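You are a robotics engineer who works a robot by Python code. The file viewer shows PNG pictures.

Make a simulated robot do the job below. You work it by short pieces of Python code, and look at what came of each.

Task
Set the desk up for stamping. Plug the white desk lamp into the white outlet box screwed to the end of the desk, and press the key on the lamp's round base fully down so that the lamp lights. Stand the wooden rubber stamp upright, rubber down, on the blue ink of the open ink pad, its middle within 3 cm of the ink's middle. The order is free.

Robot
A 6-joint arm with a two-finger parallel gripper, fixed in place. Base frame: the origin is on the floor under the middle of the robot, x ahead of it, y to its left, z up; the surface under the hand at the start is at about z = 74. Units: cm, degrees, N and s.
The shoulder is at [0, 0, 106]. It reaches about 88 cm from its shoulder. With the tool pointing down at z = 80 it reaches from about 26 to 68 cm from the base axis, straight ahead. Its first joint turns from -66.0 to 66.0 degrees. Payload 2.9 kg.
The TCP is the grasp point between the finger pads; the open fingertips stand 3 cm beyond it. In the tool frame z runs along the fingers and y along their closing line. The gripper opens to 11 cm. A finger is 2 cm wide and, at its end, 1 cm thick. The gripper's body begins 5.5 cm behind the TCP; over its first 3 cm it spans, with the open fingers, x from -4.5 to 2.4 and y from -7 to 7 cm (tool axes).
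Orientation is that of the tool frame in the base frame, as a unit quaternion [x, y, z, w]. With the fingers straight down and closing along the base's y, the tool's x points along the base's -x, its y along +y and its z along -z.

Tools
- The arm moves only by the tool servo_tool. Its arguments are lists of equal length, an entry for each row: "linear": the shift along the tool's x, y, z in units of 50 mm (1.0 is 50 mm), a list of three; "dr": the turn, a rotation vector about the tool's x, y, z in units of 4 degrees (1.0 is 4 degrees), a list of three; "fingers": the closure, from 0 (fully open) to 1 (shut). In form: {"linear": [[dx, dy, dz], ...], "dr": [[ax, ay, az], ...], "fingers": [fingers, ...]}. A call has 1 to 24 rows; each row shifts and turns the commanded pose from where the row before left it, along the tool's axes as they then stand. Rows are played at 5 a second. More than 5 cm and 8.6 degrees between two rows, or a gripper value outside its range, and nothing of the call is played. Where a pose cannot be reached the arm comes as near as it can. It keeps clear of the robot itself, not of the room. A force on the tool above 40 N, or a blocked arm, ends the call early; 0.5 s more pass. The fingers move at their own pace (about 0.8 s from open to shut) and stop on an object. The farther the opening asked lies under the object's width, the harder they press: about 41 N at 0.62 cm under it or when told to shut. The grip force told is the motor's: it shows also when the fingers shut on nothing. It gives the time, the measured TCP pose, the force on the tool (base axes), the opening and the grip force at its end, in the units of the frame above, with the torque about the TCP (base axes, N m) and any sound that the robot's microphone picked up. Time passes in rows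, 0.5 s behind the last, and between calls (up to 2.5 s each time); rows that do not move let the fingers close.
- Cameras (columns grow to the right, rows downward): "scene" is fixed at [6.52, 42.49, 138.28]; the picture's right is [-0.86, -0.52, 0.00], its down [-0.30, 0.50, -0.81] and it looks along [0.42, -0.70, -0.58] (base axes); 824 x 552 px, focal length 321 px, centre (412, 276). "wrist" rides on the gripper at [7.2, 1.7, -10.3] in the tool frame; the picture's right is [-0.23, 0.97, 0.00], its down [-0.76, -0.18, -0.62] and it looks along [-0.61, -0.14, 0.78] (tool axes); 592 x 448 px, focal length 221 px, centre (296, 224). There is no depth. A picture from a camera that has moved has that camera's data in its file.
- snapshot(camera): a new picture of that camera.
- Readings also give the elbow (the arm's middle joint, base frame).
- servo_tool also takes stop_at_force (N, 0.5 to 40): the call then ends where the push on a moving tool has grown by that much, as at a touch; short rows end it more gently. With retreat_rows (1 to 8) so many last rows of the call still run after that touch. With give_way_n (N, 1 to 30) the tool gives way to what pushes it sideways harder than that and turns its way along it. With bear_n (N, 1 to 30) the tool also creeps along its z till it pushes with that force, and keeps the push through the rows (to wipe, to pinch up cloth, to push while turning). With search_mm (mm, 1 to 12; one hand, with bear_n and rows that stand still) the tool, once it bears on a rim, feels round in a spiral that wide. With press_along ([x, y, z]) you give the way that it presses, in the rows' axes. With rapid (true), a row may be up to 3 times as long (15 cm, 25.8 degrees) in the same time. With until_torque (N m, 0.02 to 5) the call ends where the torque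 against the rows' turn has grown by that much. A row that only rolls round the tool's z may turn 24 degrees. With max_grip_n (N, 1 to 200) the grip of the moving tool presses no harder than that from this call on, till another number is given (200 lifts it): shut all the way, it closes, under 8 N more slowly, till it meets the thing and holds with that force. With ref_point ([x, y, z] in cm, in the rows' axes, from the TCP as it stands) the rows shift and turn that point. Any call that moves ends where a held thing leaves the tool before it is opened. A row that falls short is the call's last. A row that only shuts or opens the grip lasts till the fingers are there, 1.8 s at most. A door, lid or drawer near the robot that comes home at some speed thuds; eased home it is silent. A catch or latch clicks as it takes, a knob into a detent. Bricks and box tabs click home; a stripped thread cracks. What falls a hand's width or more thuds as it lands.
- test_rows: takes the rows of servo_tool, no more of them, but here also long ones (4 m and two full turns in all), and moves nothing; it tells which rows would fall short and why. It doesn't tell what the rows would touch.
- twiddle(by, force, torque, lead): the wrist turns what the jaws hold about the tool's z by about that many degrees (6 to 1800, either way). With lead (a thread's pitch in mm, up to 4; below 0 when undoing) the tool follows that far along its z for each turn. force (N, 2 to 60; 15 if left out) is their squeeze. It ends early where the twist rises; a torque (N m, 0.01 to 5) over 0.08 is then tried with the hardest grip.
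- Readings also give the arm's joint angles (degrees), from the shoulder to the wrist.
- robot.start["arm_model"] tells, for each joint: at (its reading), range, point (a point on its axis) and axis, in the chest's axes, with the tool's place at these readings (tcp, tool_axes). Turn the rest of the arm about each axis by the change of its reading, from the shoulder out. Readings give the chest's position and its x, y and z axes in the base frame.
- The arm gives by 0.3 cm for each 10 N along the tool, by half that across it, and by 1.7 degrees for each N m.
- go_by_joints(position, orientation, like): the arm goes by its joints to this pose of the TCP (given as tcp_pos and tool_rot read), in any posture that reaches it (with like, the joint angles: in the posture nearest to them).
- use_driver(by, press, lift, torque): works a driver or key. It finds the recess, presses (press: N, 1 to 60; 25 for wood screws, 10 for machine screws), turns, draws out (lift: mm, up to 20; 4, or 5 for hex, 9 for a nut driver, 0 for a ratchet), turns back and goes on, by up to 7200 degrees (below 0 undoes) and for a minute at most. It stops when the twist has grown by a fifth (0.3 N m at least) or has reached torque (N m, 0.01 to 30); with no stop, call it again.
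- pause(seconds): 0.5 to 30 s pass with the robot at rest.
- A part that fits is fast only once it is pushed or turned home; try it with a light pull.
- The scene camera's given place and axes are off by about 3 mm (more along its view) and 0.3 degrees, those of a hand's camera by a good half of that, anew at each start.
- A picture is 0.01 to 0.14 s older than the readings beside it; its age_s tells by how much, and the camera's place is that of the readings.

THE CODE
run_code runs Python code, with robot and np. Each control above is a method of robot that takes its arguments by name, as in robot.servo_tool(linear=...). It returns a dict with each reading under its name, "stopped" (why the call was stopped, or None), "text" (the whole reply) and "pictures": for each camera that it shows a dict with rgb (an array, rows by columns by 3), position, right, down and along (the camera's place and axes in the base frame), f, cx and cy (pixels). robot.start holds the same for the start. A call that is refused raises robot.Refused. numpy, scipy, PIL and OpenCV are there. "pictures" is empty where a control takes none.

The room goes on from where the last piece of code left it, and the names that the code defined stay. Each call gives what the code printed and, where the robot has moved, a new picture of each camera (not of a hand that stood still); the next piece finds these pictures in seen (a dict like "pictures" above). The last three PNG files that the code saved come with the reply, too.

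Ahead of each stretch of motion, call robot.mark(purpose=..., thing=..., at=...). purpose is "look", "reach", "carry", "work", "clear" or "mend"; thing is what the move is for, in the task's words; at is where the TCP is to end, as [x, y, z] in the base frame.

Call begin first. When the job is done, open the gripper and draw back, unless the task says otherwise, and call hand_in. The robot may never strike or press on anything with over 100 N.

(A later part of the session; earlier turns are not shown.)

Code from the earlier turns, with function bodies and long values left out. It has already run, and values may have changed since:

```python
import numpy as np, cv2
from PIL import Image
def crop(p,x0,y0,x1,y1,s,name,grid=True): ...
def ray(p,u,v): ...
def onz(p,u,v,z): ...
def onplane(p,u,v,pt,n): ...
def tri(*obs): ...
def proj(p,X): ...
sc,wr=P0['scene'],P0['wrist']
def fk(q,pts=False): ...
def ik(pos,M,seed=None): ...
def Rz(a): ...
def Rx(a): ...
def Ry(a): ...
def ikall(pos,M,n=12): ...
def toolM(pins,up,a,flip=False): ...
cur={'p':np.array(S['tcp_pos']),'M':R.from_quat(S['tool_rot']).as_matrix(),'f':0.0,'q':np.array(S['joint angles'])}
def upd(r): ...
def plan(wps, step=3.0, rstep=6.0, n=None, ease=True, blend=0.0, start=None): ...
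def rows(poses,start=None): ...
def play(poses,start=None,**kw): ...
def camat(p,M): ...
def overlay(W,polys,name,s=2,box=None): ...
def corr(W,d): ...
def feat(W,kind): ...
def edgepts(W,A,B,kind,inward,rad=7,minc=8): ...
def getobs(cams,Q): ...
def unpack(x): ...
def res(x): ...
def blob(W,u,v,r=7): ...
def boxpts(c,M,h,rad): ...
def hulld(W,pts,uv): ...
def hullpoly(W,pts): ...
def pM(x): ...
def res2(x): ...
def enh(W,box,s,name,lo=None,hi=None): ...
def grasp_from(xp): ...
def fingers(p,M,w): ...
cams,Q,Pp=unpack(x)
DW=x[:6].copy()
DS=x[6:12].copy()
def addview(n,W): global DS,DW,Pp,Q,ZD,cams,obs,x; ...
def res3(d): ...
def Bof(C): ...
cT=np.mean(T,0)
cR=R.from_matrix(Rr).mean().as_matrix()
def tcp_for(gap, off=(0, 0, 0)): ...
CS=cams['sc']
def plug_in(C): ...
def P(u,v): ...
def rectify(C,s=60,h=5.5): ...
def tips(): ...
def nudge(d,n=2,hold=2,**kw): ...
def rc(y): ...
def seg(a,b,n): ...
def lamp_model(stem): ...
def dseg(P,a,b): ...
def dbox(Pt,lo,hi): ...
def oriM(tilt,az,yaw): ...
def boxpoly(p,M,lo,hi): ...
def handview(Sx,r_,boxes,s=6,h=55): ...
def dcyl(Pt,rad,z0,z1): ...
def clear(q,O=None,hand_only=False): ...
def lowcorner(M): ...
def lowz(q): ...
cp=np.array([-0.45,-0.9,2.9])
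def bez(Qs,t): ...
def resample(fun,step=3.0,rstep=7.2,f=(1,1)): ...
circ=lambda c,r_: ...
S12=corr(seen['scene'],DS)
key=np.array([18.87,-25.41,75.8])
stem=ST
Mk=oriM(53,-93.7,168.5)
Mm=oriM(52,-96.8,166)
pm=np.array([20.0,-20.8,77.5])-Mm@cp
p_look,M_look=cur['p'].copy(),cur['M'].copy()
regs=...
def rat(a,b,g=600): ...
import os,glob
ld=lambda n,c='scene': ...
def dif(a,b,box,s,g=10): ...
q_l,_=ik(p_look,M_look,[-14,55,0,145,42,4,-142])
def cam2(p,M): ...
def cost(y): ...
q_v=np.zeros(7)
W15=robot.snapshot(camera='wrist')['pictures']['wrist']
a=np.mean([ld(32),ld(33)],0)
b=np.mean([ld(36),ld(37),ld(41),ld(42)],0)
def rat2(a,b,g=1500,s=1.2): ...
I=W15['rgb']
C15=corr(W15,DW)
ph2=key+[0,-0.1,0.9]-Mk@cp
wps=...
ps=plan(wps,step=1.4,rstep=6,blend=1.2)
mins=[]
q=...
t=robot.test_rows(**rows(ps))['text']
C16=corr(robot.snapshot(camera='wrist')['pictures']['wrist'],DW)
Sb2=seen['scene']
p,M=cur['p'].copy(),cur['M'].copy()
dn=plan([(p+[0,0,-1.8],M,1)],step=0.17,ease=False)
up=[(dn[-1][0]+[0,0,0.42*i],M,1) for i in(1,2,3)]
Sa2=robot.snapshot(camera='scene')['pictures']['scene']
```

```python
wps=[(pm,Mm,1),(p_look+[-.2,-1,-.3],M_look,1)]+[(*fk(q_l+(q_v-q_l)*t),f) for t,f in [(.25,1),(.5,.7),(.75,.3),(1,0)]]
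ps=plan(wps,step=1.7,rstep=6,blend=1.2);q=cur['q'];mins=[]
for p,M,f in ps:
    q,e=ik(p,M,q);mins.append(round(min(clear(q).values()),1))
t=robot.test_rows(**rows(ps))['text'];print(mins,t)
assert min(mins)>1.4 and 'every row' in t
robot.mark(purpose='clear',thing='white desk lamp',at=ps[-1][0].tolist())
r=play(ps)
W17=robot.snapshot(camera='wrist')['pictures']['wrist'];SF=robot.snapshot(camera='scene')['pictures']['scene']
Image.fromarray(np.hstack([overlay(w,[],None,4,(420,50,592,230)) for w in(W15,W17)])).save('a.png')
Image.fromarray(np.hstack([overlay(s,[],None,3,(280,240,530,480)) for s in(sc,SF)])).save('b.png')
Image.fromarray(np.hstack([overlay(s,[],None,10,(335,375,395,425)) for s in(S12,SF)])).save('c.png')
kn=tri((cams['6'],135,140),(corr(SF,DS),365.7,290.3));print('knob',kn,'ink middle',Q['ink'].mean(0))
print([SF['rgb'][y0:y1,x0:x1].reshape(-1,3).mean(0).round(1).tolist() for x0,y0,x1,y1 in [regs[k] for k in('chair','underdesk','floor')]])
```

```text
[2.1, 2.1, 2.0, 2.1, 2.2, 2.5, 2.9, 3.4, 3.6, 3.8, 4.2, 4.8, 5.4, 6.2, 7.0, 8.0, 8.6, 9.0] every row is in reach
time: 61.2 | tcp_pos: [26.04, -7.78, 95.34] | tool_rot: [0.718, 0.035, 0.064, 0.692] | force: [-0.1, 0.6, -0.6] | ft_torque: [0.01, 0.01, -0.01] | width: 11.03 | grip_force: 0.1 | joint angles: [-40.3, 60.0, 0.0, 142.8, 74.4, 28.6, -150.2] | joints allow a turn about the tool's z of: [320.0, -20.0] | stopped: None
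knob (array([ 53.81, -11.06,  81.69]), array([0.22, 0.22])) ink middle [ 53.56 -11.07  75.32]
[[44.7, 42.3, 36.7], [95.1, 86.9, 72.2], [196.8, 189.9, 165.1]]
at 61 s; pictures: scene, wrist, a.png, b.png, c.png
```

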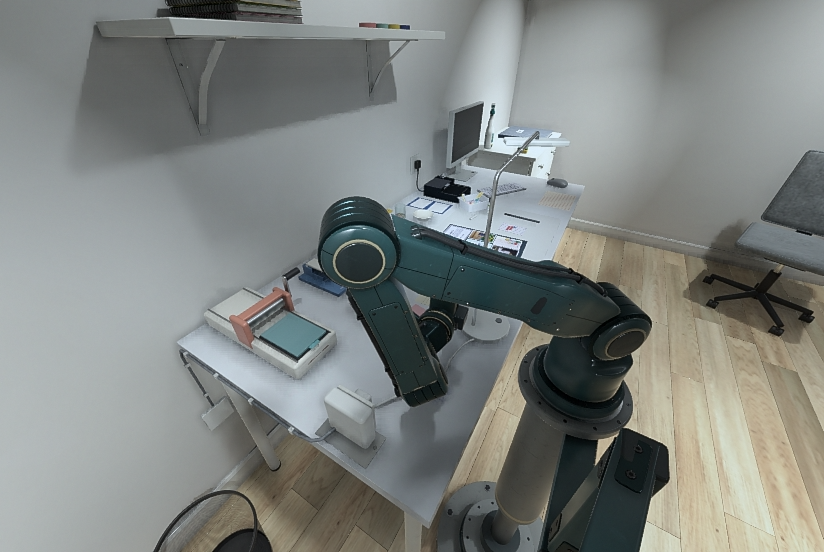

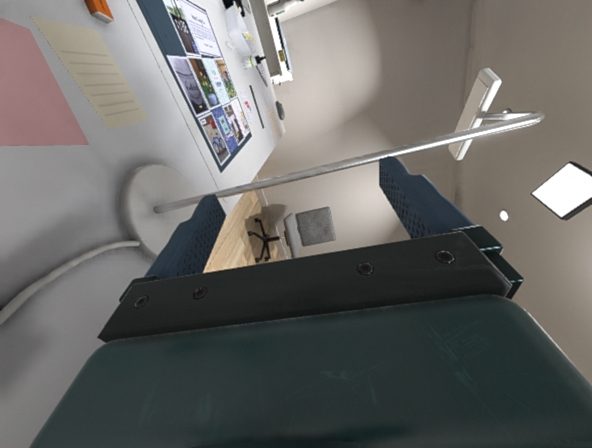

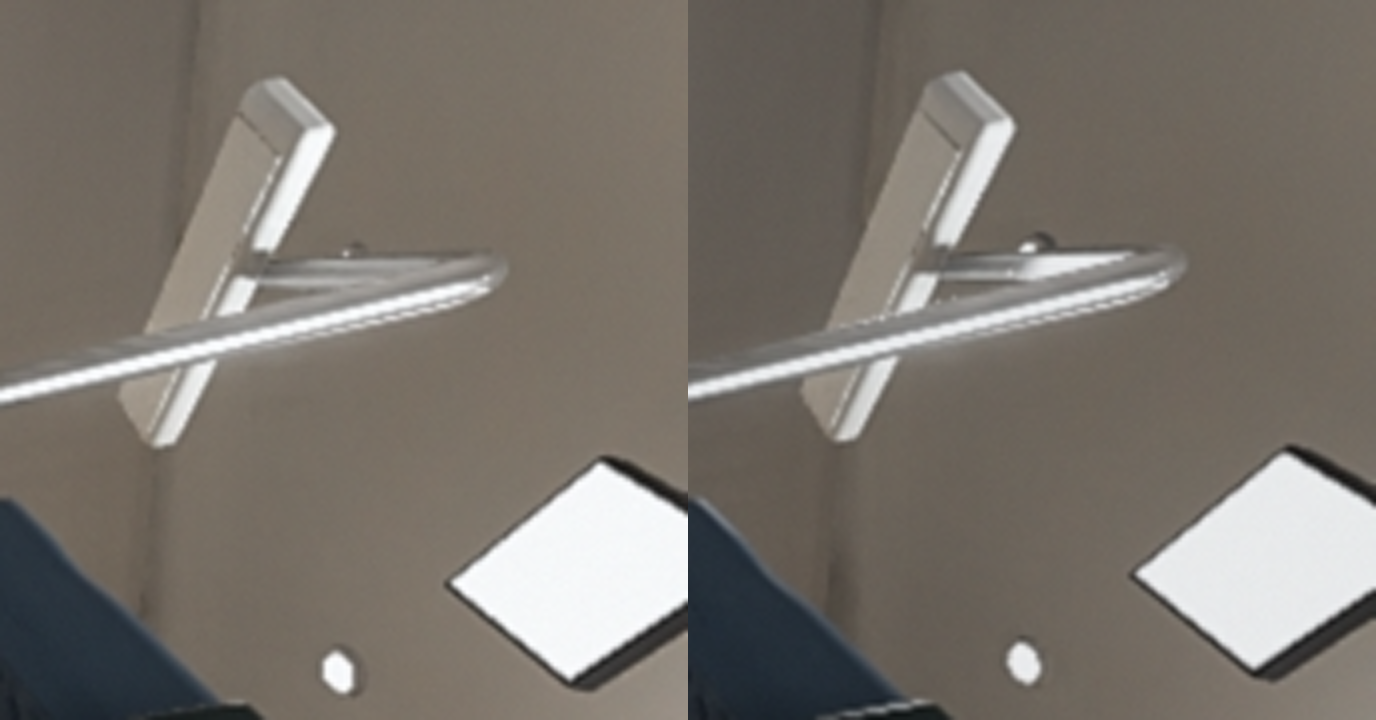

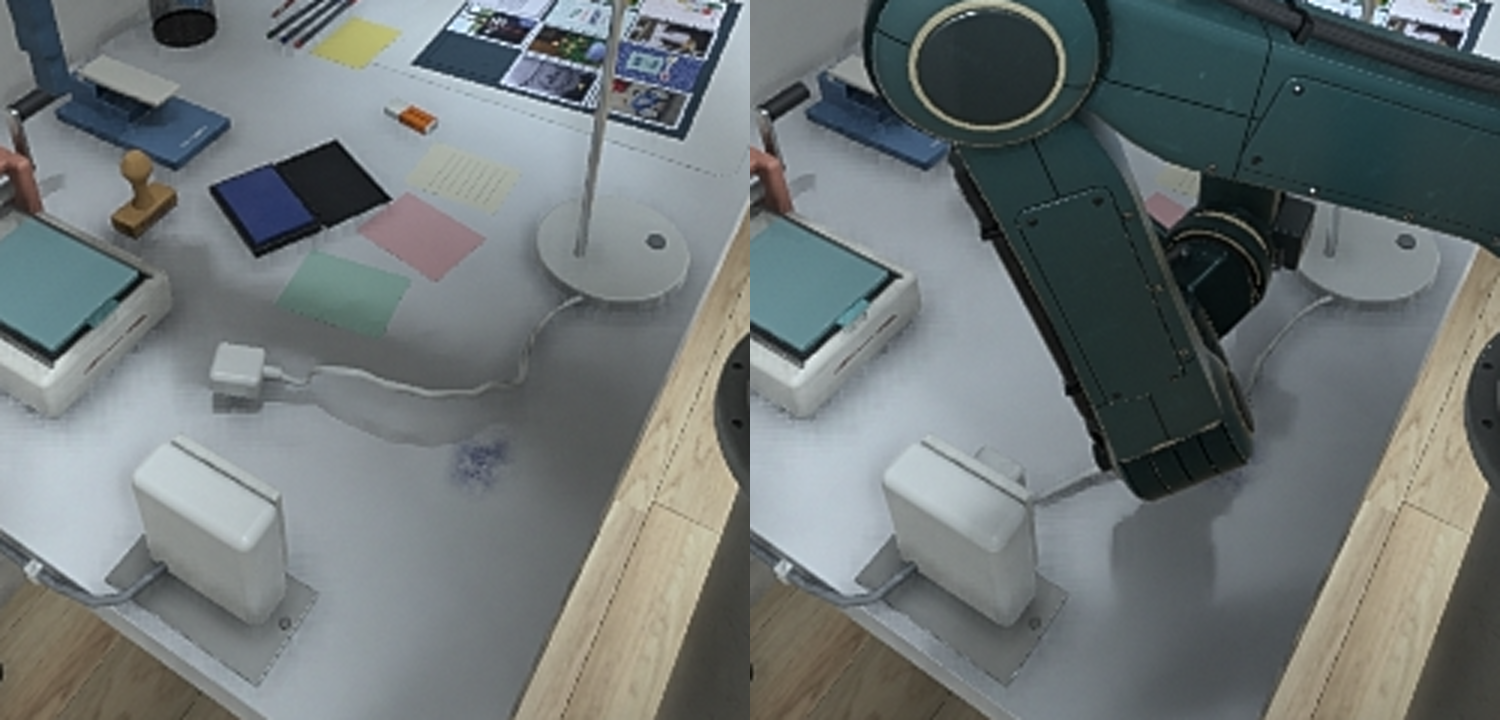

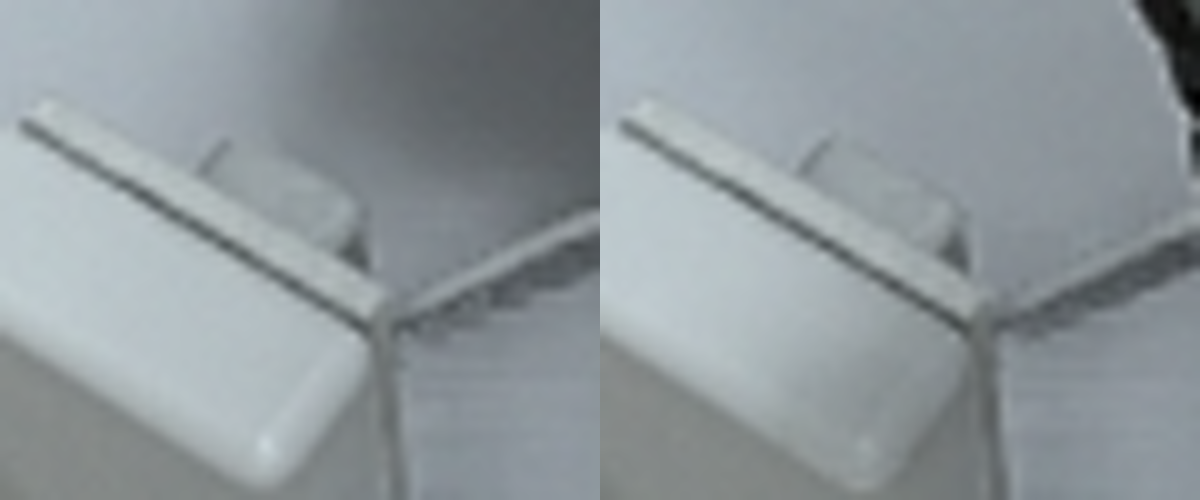

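```python
sf=sorted(glob.glob('pics/*_scene.png'));ims={f:np.array(Image.open(f).convert('RGB')).astype(np.float32) for f in sf[-9:]}
now=SF['rgb'].astype(np.float32)
for f,I in ims.items(): print(f,np.abs(I-now)[200:420,310:520].mean().round(1),I[500:540,310:360].mean().round(1))
off=[I for I in ims.values() if np.abs(I-now)[200:420,310:520].mean()<9 and I[500:540,310:360].mean()>88]
off=np.mean(off,0)
Image.fromarray(rat2(off,now,1200)).resize((1236,828)).save('a.png')
for n,(x0,y0,x1,y1) in {'lamp base':(482,326,500,335),'desk by base':(470,345,495,355),'far desk':(545,200,570,215),'wall':(20,250,100,330)}.items(): print(n,off[y0:y1,x0:x1].mean().round(1),now[y0:y1,x0:x1].mean().round(1))
CA=corr(Sa2,DS);_=overlay(CA,[Q['ink'],[[53.56,-11.07,75.3],[53.56,-11.07,82.3]]],'b.png',12,(335,275,405,335))
```

```text
pics/059_scene.png 43.4 91.5
pics/060_scene.png 43.4 91.5
pics/061_scene.png 43.4 91.5
pics/065_scene.png 6.3 91.5
pics/069_scene.png 43.3 91.5
pics/071_scene.png 43.7 84.7
pics/072_scene.png 43.7 84.8
pics/076_scene.png 0.0 84.8
pics/077_scene.png 1.1 84.8
lamp base 127.1 136.9
desk by base 102.5 110.2
far desk 159.0 155.6
wall 178.0 175.9
at 61 s; pictures: a.png, b.png
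```

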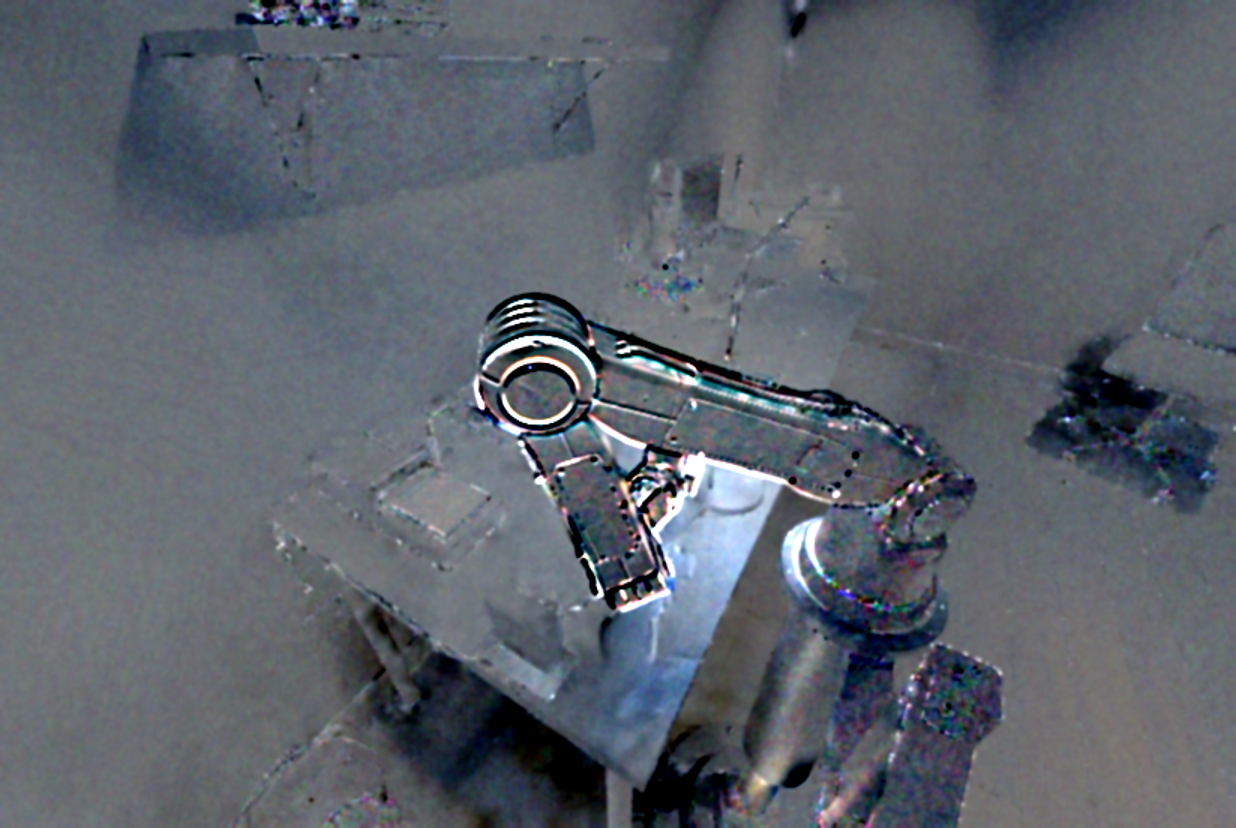

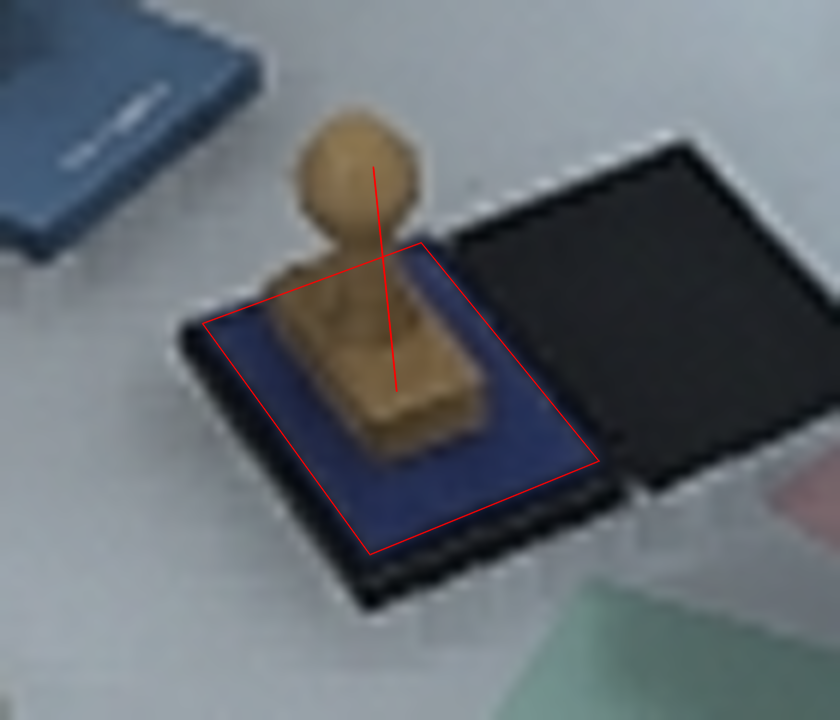

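Request:
hand_in()

```text
Handed in.
```

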